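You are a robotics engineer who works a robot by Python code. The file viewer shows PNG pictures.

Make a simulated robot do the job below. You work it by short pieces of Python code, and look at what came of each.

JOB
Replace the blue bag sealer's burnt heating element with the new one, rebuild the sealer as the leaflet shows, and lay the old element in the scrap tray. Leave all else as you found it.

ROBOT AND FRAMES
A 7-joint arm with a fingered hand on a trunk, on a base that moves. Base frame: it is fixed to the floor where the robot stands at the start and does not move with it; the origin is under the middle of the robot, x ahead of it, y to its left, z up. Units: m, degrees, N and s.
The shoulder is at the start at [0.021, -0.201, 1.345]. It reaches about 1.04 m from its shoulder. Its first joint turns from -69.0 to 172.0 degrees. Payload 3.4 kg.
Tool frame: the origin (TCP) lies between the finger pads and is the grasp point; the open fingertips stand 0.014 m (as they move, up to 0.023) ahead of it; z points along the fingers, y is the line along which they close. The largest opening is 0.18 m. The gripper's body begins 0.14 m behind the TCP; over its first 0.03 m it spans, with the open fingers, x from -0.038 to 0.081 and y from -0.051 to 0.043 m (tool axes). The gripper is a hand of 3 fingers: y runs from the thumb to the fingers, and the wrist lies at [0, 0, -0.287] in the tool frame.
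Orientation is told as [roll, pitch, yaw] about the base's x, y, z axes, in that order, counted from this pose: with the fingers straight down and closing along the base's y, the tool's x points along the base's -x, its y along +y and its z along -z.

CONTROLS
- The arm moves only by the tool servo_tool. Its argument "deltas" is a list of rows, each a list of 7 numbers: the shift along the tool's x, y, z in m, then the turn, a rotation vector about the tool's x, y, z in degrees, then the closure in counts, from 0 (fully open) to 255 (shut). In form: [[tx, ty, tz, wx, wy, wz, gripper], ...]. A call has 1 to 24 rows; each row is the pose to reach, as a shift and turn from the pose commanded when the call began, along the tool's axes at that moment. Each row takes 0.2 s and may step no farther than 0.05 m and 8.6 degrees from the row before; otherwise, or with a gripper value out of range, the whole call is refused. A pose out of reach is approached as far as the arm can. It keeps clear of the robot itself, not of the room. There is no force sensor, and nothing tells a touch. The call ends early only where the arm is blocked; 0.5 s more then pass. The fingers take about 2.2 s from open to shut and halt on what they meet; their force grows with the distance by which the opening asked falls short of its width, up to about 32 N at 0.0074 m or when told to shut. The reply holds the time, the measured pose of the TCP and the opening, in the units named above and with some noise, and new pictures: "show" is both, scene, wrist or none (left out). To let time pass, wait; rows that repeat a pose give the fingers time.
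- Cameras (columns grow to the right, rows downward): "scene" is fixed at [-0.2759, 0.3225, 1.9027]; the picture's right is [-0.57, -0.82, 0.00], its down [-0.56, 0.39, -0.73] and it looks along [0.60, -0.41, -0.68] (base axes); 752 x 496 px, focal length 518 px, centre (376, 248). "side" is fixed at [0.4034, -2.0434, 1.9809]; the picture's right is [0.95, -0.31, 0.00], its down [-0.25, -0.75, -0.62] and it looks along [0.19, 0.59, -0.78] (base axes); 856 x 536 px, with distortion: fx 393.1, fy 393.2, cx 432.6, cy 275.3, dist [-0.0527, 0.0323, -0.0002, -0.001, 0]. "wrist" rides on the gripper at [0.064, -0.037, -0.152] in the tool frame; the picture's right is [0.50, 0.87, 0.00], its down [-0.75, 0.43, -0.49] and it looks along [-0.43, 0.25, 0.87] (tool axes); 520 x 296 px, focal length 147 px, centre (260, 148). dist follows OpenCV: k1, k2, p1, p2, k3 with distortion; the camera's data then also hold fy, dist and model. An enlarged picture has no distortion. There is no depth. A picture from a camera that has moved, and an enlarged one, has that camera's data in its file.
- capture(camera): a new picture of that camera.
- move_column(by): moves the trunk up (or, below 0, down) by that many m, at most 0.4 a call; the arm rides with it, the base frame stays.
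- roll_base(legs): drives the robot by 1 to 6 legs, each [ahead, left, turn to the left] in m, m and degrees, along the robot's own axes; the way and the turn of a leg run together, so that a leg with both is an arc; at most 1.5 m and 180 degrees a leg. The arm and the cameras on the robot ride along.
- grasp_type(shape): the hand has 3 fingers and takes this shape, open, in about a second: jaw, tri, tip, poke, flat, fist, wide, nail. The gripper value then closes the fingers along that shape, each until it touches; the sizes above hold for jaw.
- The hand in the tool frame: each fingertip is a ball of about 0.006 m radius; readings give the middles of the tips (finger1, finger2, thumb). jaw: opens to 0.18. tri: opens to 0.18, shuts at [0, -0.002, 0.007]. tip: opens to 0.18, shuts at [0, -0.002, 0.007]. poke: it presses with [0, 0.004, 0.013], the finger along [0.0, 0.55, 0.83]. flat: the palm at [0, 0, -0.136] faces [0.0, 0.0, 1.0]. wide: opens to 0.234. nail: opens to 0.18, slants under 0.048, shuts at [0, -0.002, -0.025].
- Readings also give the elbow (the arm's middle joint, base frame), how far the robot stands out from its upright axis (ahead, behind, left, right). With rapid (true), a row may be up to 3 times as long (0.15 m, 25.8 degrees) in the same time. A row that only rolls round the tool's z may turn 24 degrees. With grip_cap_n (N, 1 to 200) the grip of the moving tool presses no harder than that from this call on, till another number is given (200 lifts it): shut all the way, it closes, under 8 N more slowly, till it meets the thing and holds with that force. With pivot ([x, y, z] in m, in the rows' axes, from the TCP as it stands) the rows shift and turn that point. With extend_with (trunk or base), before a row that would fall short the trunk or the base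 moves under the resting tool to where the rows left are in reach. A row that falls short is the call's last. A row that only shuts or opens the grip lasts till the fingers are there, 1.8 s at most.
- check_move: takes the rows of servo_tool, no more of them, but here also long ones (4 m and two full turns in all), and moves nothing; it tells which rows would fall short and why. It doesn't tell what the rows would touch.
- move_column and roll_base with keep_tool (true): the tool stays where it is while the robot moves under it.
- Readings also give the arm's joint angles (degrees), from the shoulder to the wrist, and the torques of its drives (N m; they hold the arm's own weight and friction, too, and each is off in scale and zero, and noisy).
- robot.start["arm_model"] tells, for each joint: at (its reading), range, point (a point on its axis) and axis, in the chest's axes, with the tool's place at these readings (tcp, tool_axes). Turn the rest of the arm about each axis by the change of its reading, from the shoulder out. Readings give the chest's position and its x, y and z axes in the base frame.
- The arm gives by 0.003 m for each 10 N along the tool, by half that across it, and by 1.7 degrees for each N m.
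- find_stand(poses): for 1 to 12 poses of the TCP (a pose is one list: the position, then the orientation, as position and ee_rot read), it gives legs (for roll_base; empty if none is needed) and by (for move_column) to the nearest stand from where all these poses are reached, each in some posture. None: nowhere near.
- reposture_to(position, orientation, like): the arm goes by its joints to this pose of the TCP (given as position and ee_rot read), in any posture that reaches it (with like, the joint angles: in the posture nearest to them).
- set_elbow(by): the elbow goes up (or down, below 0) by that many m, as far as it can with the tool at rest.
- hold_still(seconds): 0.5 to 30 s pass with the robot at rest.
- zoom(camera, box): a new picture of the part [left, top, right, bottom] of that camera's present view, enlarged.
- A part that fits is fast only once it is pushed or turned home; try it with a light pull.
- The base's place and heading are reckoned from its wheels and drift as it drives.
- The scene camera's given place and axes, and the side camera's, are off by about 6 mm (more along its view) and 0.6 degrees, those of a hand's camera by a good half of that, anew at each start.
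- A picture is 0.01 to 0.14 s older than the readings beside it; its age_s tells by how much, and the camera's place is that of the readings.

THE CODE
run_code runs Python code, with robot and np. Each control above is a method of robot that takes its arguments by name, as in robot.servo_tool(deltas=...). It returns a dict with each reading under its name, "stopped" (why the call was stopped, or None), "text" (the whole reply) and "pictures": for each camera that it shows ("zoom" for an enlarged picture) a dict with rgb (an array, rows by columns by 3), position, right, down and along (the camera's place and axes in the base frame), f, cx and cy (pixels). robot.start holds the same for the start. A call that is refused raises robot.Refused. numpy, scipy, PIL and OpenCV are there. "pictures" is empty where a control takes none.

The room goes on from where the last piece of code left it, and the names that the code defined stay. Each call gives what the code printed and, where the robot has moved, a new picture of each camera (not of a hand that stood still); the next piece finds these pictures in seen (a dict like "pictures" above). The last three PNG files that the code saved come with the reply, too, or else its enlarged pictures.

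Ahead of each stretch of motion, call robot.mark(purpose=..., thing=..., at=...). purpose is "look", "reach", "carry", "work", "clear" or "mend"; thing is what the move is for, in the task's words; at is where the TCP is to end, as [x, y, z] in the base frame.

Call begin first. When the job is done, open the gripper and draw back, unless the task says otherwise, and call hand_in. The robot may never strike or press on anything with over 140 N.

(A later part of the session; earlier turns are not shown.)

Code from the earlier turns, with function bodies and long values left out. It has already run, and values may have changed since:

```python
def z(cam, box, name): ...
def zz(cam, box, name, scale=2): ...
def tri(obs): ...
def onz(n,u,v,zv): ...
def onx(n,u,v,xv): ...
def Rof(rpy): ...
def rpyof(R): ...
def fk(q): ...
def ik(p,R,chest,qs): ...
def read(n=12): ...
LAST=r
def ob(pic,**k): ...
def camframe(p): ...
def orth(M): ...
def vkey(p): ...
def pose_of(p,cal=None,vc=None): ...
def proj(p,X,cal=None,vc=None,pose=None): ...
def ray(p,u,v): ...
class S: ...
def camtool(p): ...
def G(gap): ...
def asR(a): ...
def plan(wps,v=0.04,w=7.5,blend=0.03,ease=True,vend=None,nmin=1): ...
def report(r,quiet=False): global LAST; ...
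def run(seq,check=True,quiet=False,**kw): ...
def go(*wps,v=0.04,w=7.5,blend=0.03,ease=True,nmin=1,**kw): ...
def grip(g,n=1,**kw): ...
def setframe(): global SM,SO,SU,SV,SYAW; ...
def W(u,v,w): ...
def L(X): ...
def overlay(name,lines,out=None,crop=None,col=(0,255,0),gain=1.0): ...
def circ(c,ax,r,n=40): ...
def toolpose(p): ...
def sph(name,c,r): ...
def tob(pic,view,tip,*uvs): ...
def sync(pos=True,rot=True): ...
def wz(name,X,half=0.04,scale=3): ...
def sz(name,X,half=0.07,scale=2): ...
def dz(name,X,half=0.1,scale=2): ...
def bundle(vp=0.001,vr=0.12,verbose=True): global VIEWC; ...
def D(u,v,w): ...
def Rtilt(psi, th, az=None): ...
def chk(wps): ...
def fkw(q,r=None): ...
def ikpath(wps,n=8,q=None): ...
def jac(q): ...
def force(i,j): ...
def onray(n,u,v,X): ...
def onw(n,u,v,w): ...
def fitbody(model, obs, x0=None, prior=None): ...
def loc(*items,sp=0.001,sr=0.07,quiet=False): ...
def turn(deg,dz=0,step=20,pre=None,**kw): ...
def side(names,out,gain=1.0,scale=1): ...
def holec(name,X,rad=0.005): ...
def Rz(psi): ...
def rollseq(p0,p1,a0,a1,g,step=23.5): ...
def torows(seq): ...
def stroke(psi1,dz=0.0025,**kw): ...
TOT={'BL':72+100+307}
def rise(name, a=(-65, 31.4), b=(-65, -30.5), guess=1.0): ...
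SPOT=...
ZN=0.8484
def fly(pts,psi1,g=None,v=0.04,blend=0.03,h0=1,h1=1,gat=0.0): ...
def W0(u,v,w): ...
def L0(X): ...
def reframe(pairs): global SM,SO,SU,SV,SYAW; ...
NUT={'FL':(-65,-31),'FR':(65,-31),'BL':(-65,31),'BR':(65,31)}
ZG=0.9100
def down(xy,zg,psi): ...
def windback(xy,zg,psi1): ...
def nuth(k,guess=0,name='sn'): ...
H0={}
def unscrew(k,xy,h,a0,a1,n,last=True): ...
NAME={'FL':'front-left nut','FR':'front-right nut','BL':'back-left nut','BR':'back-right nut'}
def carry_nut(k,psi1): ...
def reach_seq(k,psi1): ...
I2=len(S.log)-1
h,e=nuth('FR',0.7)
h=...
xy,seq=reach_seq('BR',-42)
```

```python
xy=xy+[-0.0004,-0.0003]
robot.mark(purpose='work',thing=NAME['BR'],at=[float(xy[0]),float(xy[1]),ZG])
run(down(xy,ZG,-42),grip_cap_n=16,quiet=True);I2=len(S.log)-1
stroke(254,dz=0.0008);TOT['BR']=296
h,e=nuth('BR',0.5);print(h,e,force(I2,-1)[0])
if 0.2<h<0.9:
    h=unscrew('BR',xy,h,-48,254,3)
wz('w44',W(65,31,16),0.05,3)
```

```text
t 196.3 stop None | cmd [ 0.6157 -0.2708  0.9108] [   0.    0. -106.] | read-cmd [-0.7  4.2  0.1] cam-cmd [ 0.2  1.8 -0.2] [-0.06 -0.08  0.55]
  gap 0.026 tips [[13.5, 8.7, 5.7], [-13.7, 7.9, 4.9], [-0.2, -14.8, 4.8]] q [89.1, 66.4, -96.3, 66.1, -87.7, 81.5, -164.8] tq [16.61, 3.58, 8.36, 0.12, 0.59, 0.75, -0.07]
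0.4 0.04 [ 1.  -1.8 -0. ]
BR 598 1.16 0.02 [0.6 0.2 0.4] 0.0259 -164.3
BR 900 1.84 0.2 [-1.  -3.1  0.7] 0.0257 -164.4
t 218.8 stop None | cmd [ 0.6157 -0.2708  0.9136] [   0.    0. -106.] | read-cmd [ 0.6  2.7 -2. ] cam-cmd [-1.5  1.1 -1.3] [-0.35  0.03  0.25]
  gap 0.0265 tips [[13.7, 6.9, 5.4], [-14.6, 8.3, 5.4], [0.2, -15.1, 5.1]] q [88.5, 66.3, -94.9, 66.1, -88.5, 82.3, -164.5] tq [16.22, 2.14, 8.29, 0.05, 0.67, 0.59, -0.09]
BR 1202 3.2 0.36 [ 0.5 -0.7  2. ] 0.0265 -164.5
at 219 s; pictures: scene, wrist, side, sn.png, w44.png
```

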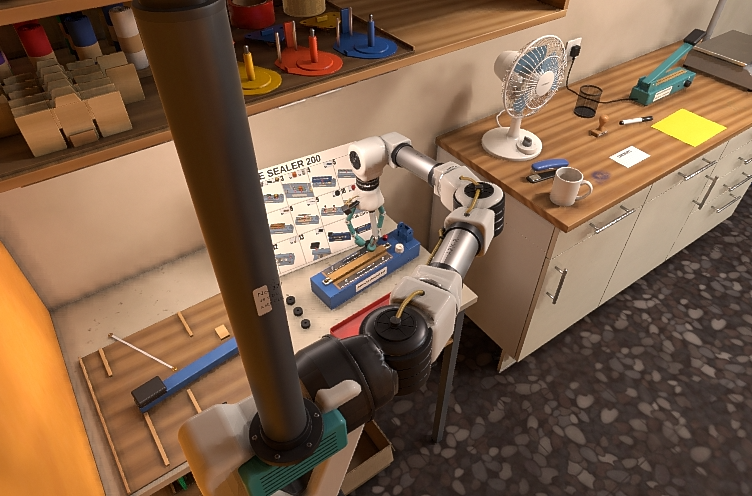

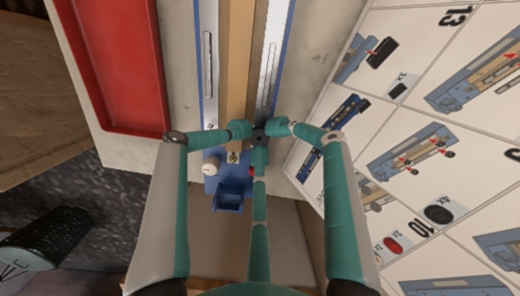

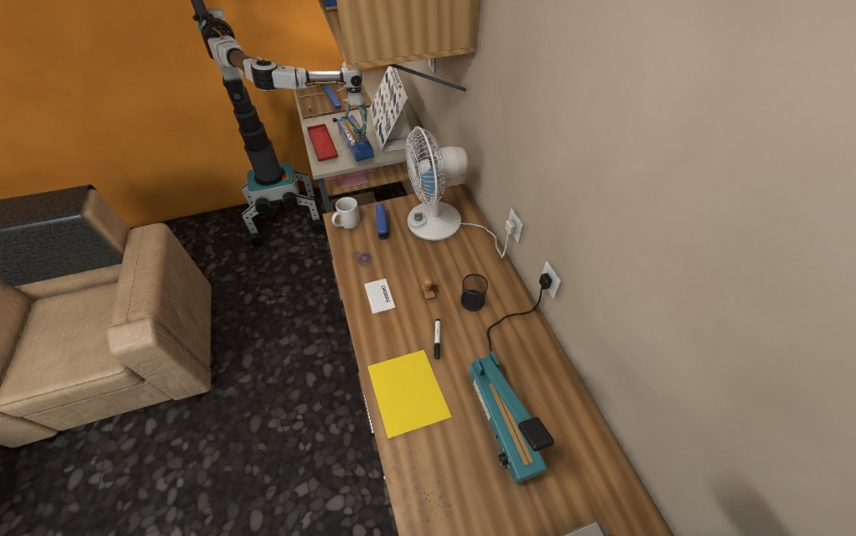

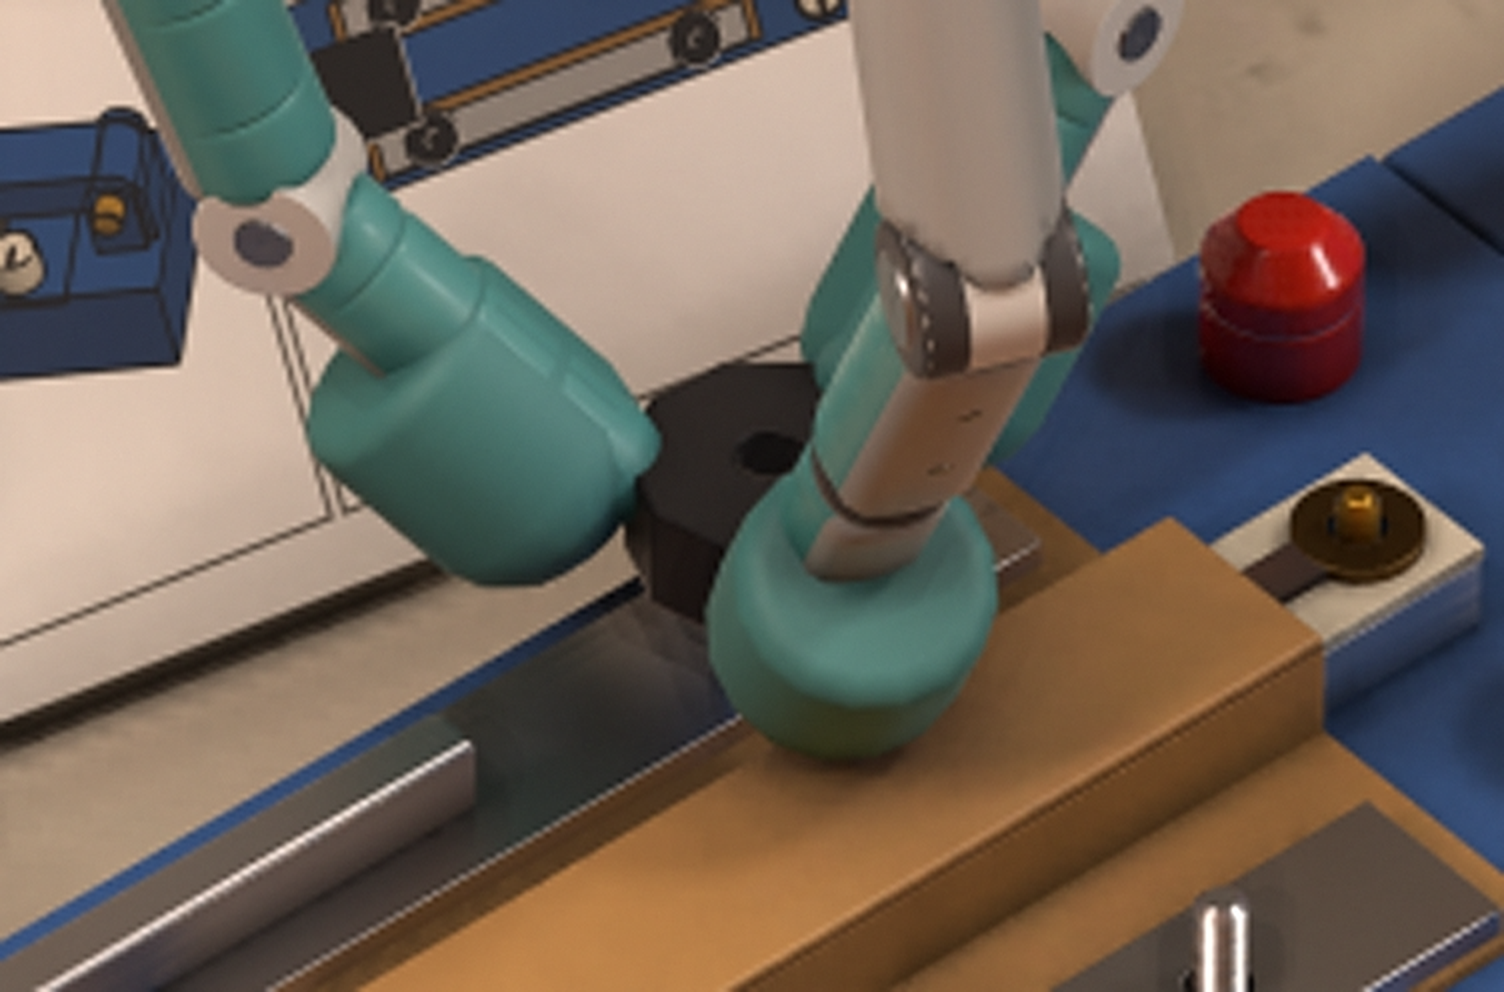

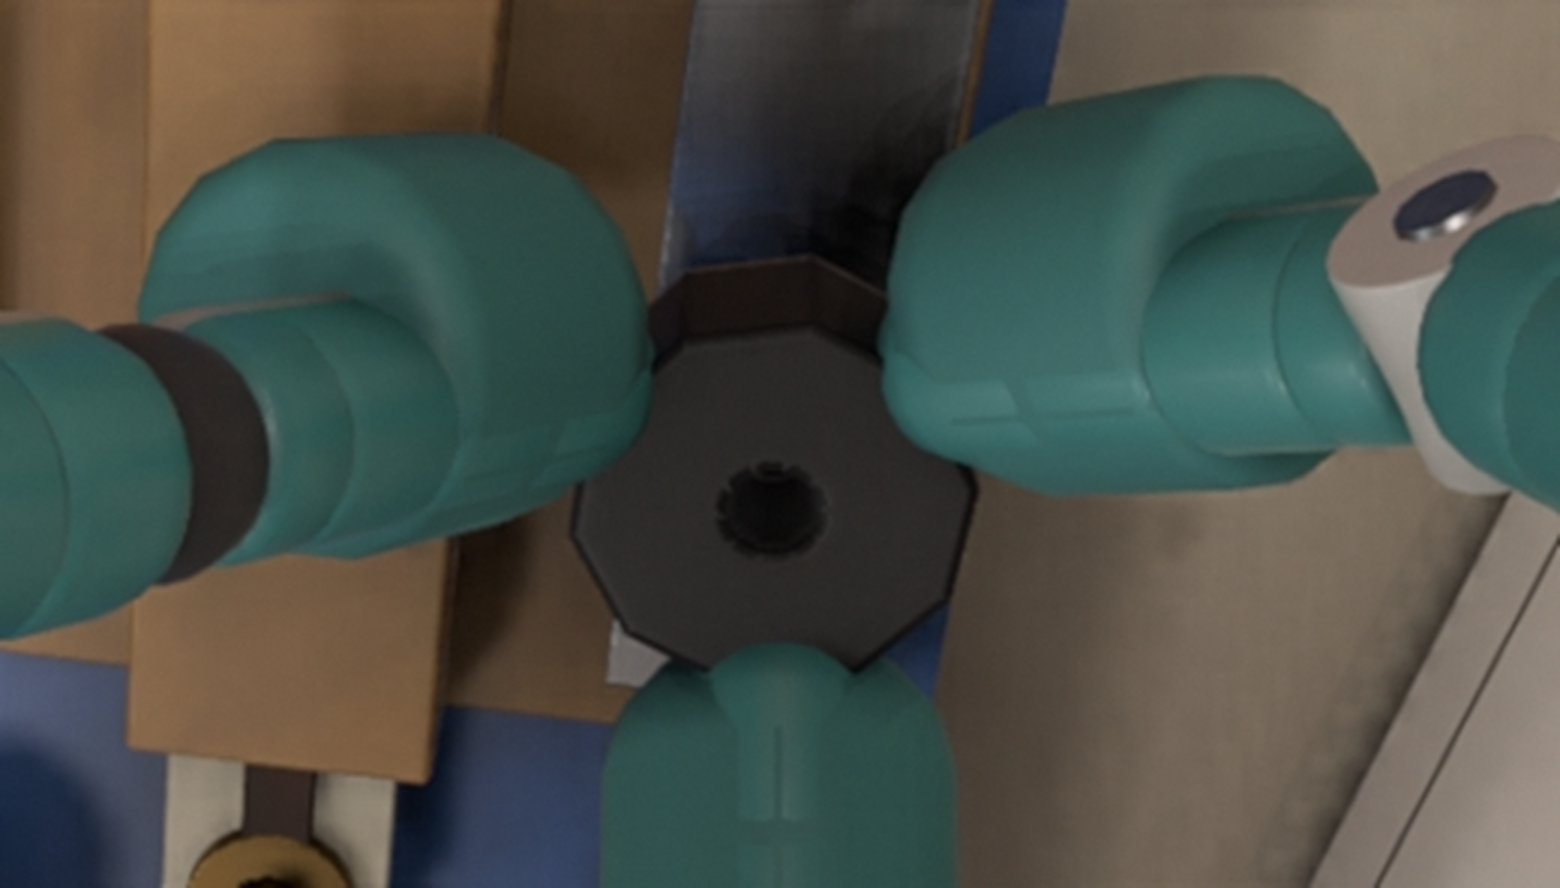

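```python
p=S.p.copy()
robot.mark(purpose='carry',thing=NAME['BR'],at=[float(SPOT['BR'][0]),float(SPOT['BR'][1]),ZN])
run([(p+[0,0,0.0015],S.R.copy(),255),(p+[0,0,0.0035],S.R.copy(),255)])
print(nuth('BR',6.5),force(-2,-1))
dz('d44',W(65,31,16),0.07,2)
```

```text
t 219.5 stop None | cmd [ 0.6157 -0.2708  0.9171] [   0.    0. -106.] | read-cmd [-0.1  2.  -0.3] cam-cmd [ 1.1  0.4 -0.6] [-0.13  0.11  0.21]
  gap 0.0263 tips [[12.8, 7.2, 5.8], [-15.3, 7.8, 5.5], [0.2, -15.1, 5.1]] q [88.7, 66.4, -94.8, 66.0, -88.4, 82.7, -164.6] tq [17.55, 3.66, 8.51, -0.46, 0.44, 0.66, -0.1]
(5.9, 0.82) (array([ 1.5, -0.6,  2.5]), array([ 0.15,  0.47, -0.35,  0.1 ,  0.06, -0.06, -0.01]))
at 220 s; pictures: scene, wrist, side, sn.png, d44.png
```

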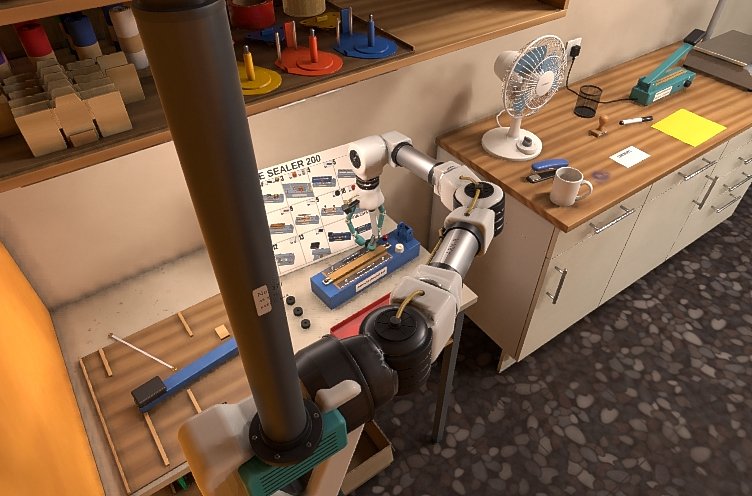

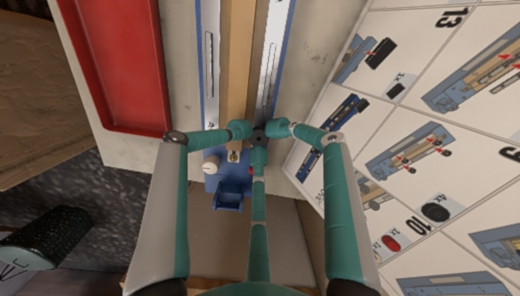

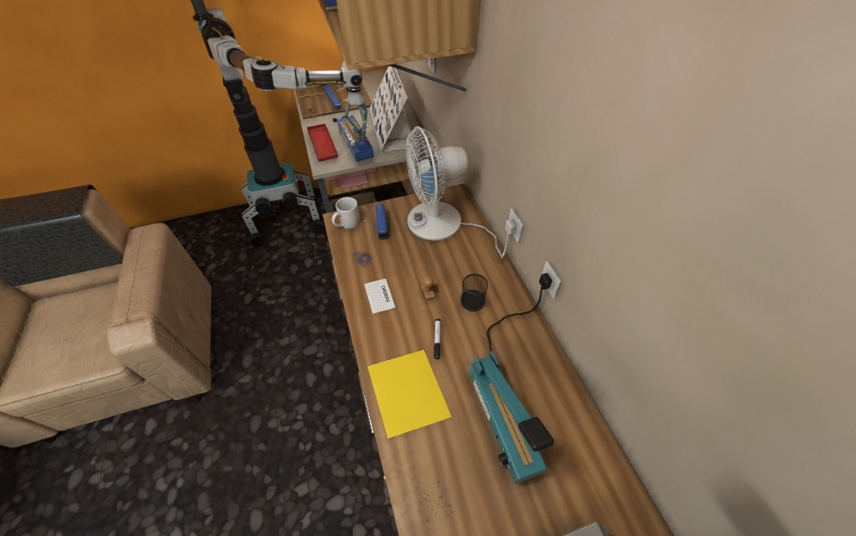

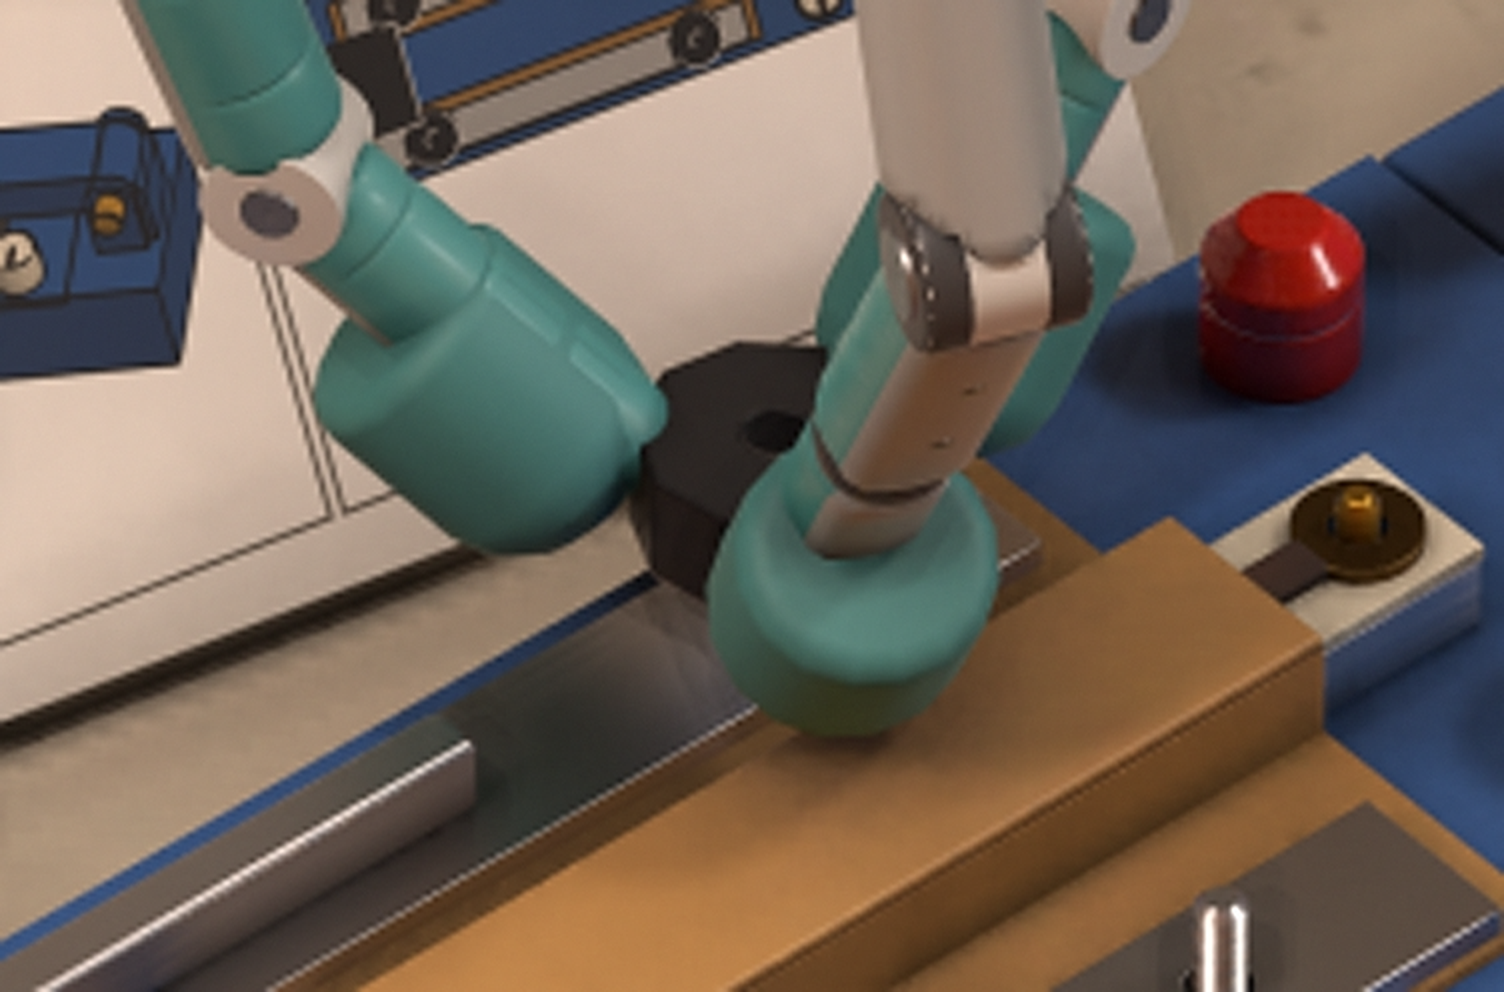

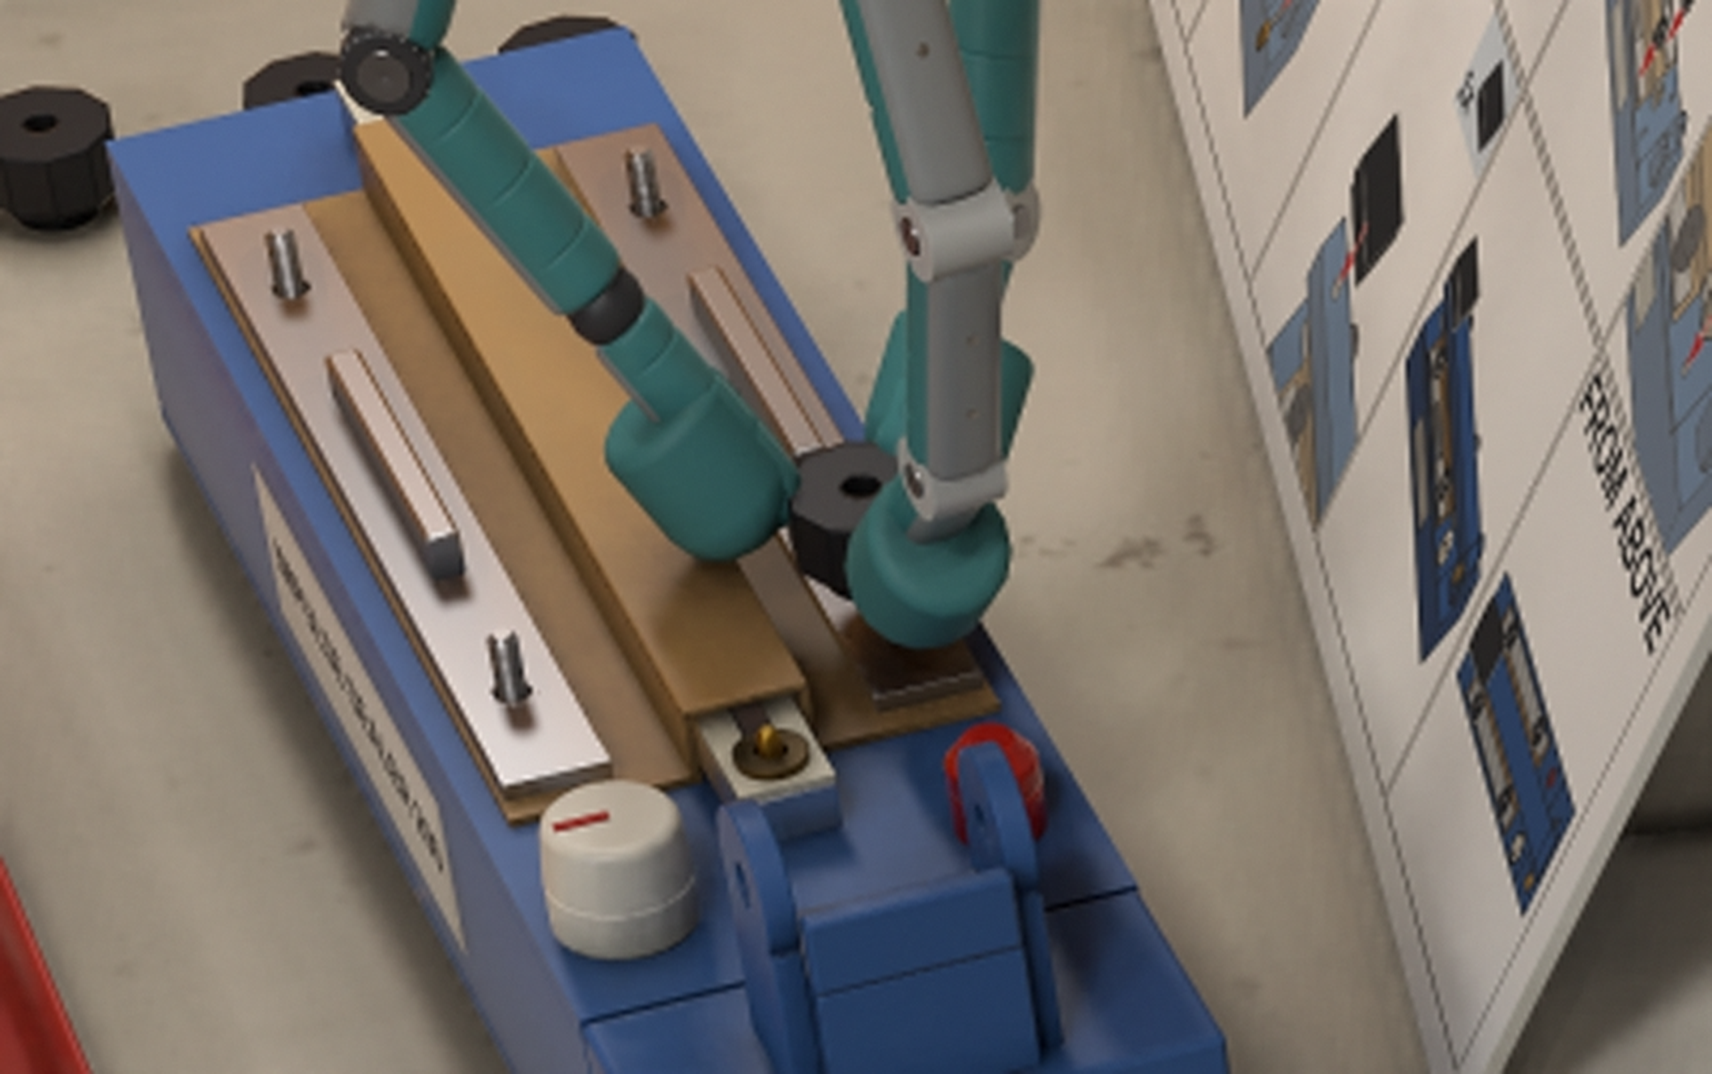

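```python
ZN0=ZN;ZN=0.8503
carry_nut('BR',150);ZN=ZN0
sz('s45',np.array([0.46,0.25,0.84]),0.24,2); dz('d45',np.array([0.5,0.22,0.84]),0.25,2); wz('w45',np.r_[SPOT['BR'],0.84],0.08,3)
```

```text
t 223.8 stop None | cmd [0.469  0.003  0.8503] [  0.   0. 150.] | read-cmd [ 0.8  2.5 -0.3] cam-cmd [-1.6 -1.  -1.4] [0.15 0.47 0.21]
  gap 0.0261 tips [[13.1, 6.6, 5.1], [-14.4, 9.4, 5.6], [0.2, -15.1, 5.1]] q [83.7, 62.5, -99.9, 112.2, -99.8, 76.1, -9.0] tq [15.01, 1.8, 8.49, 2.0, 0.86, 0.01, -0.06]
at 225 s; pictures: scene, wrist, side, s45.png, d45.png, w45.png
```

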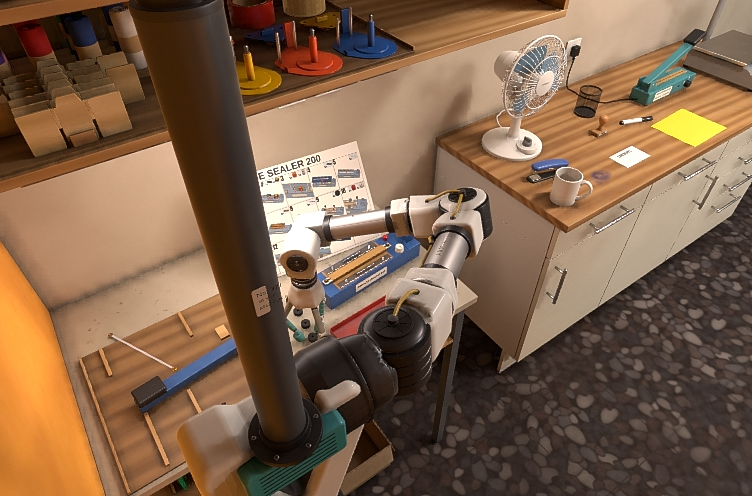

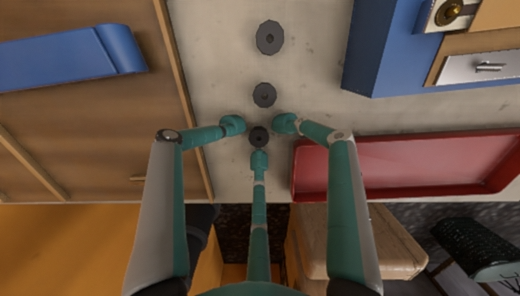

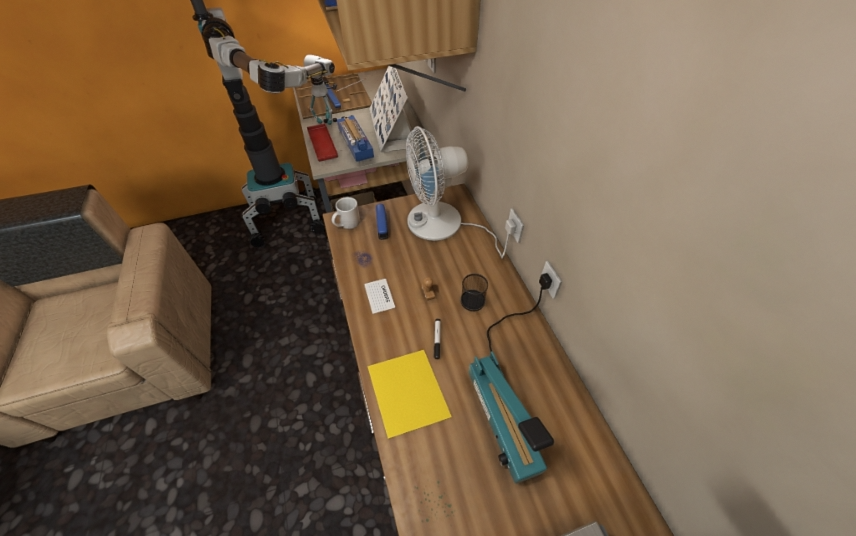

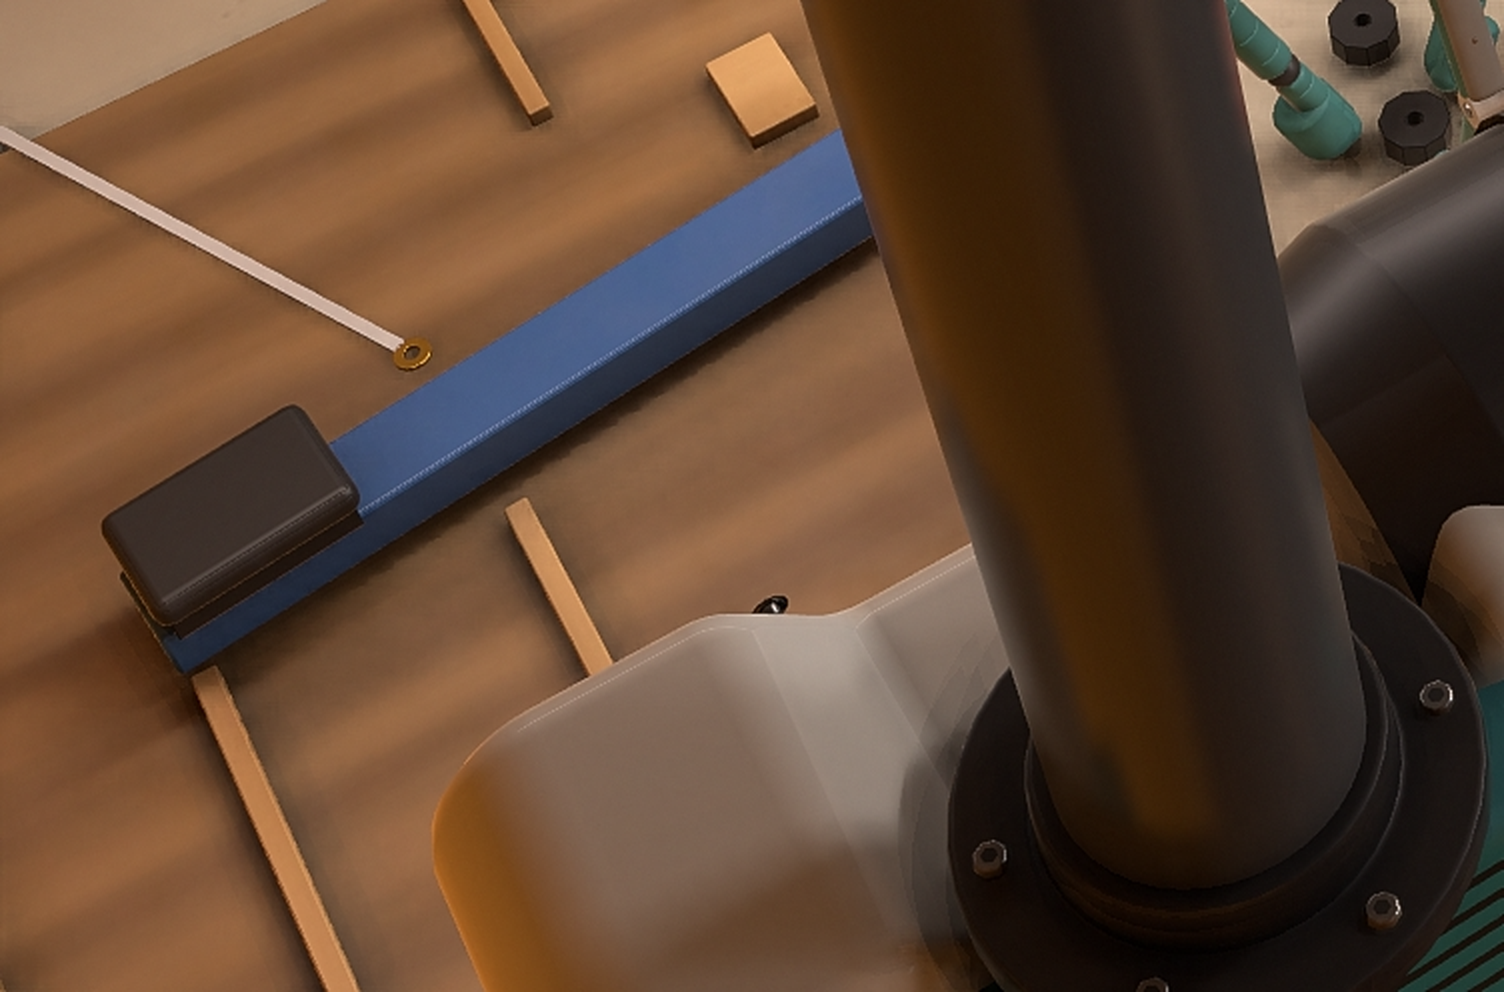

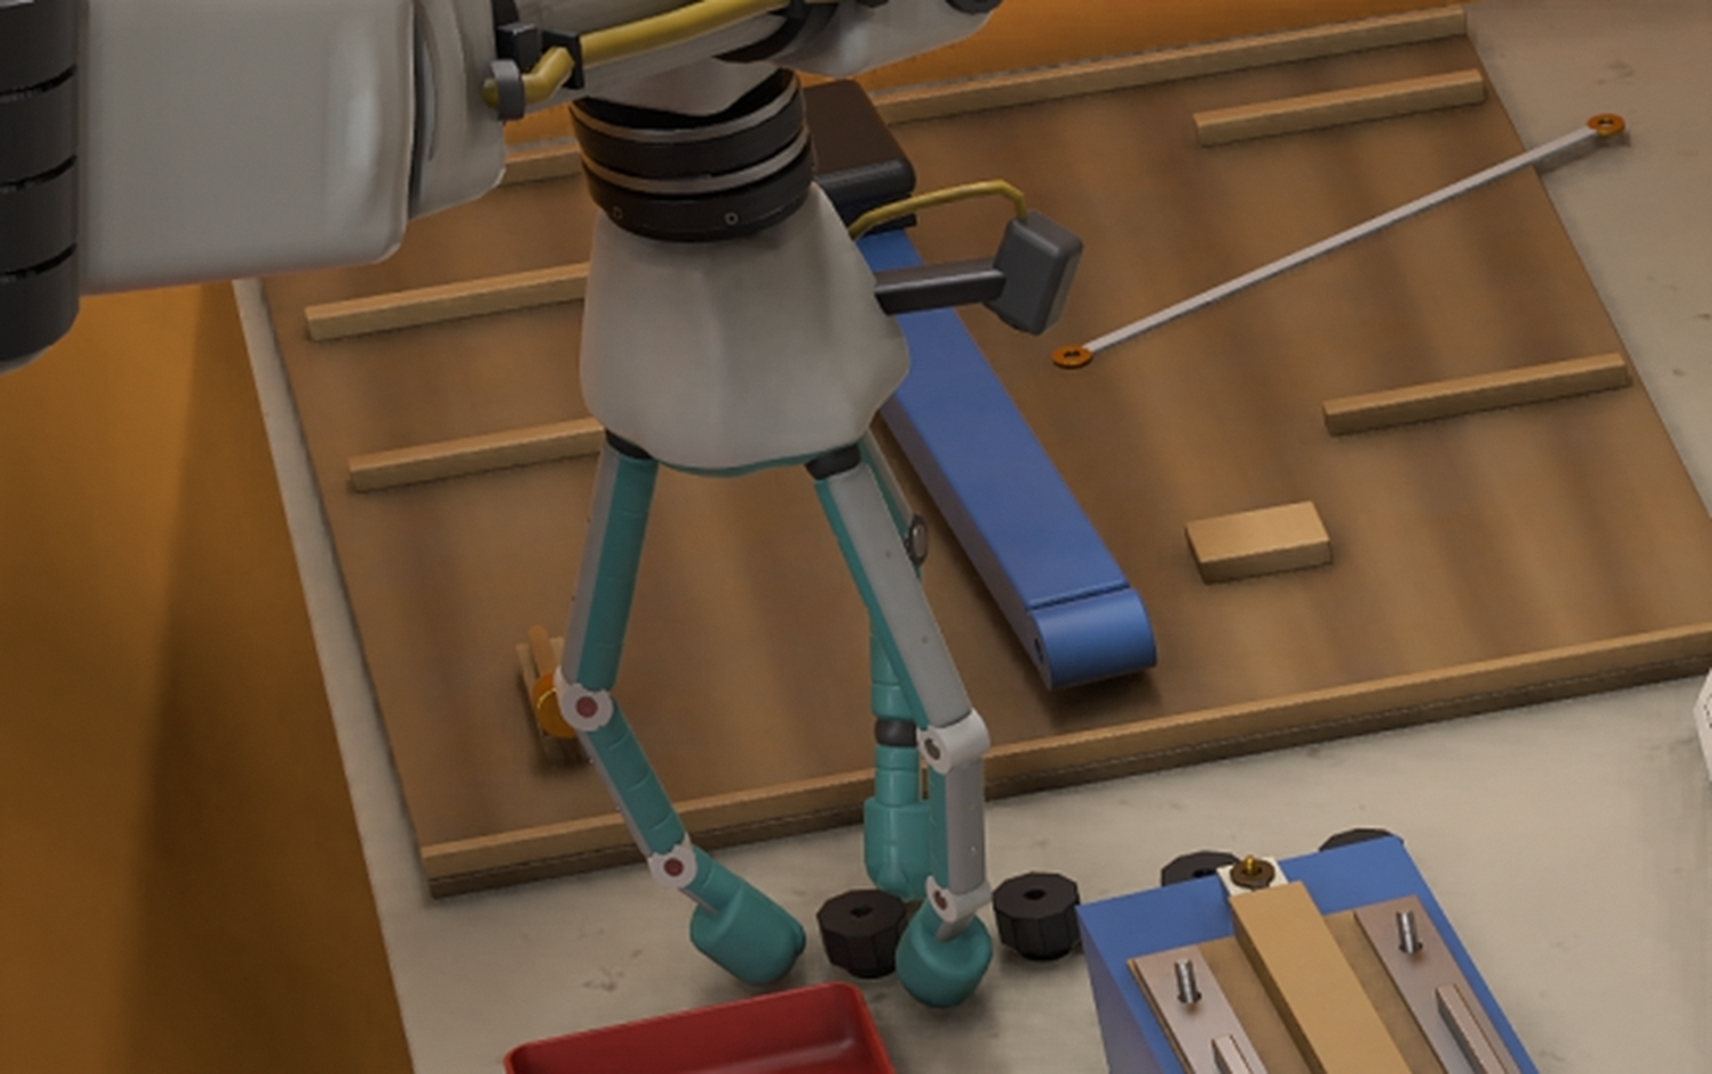

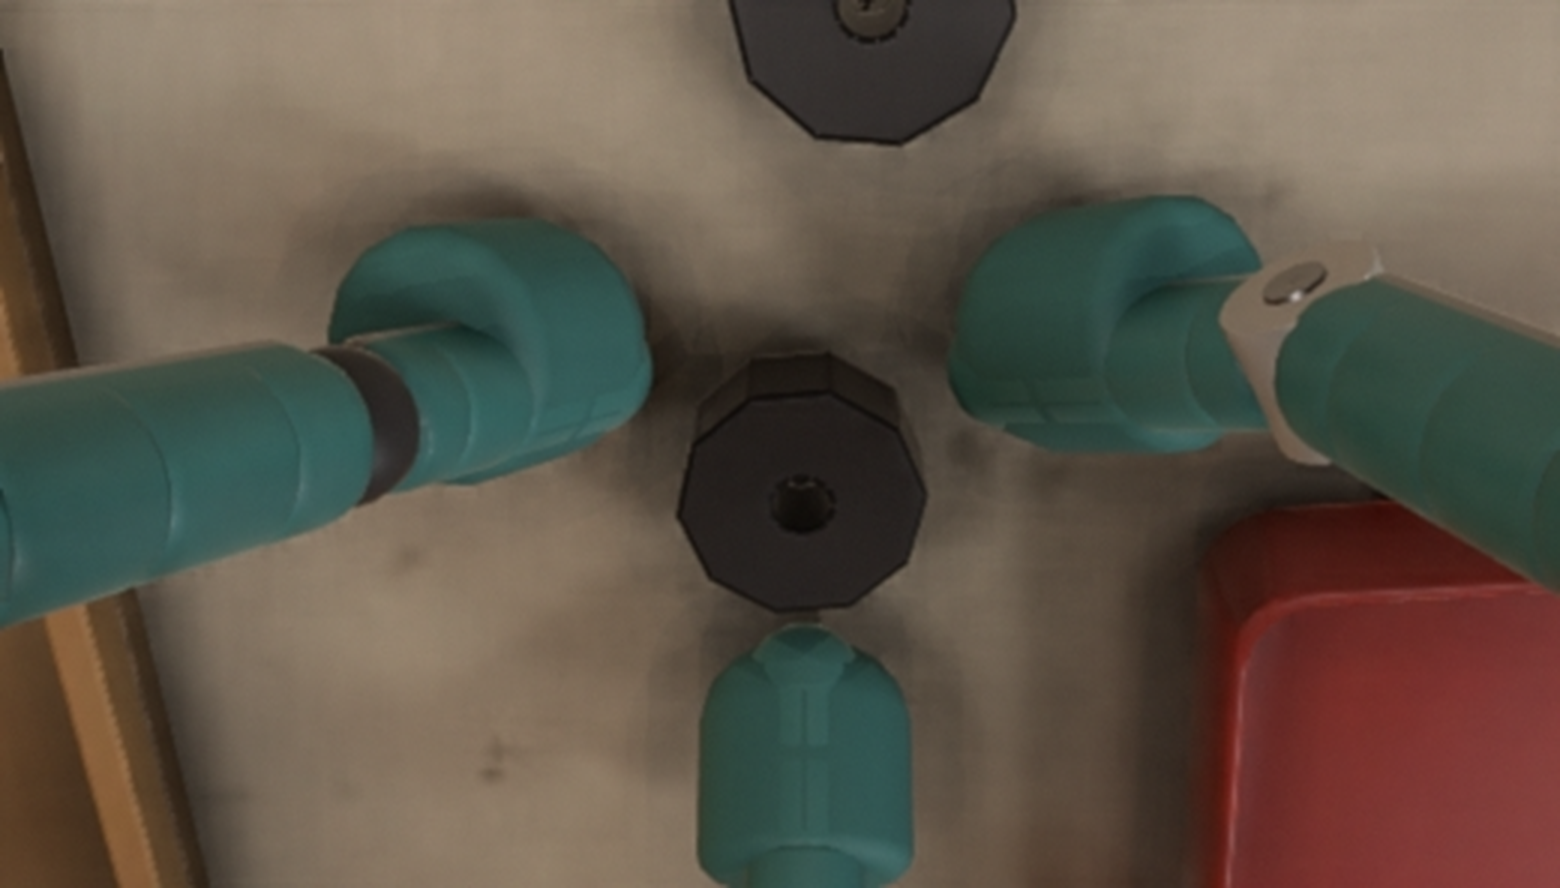

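```python
sz('s46a',W(-50,0,8),0.075,2); sz('s46b',W(50,0,8),0.075,2); dz('d46',W(0,0,8),0.085,2)
```

```text
at 225 s; pictures: s46a.png, s46b.png, d46.png
```

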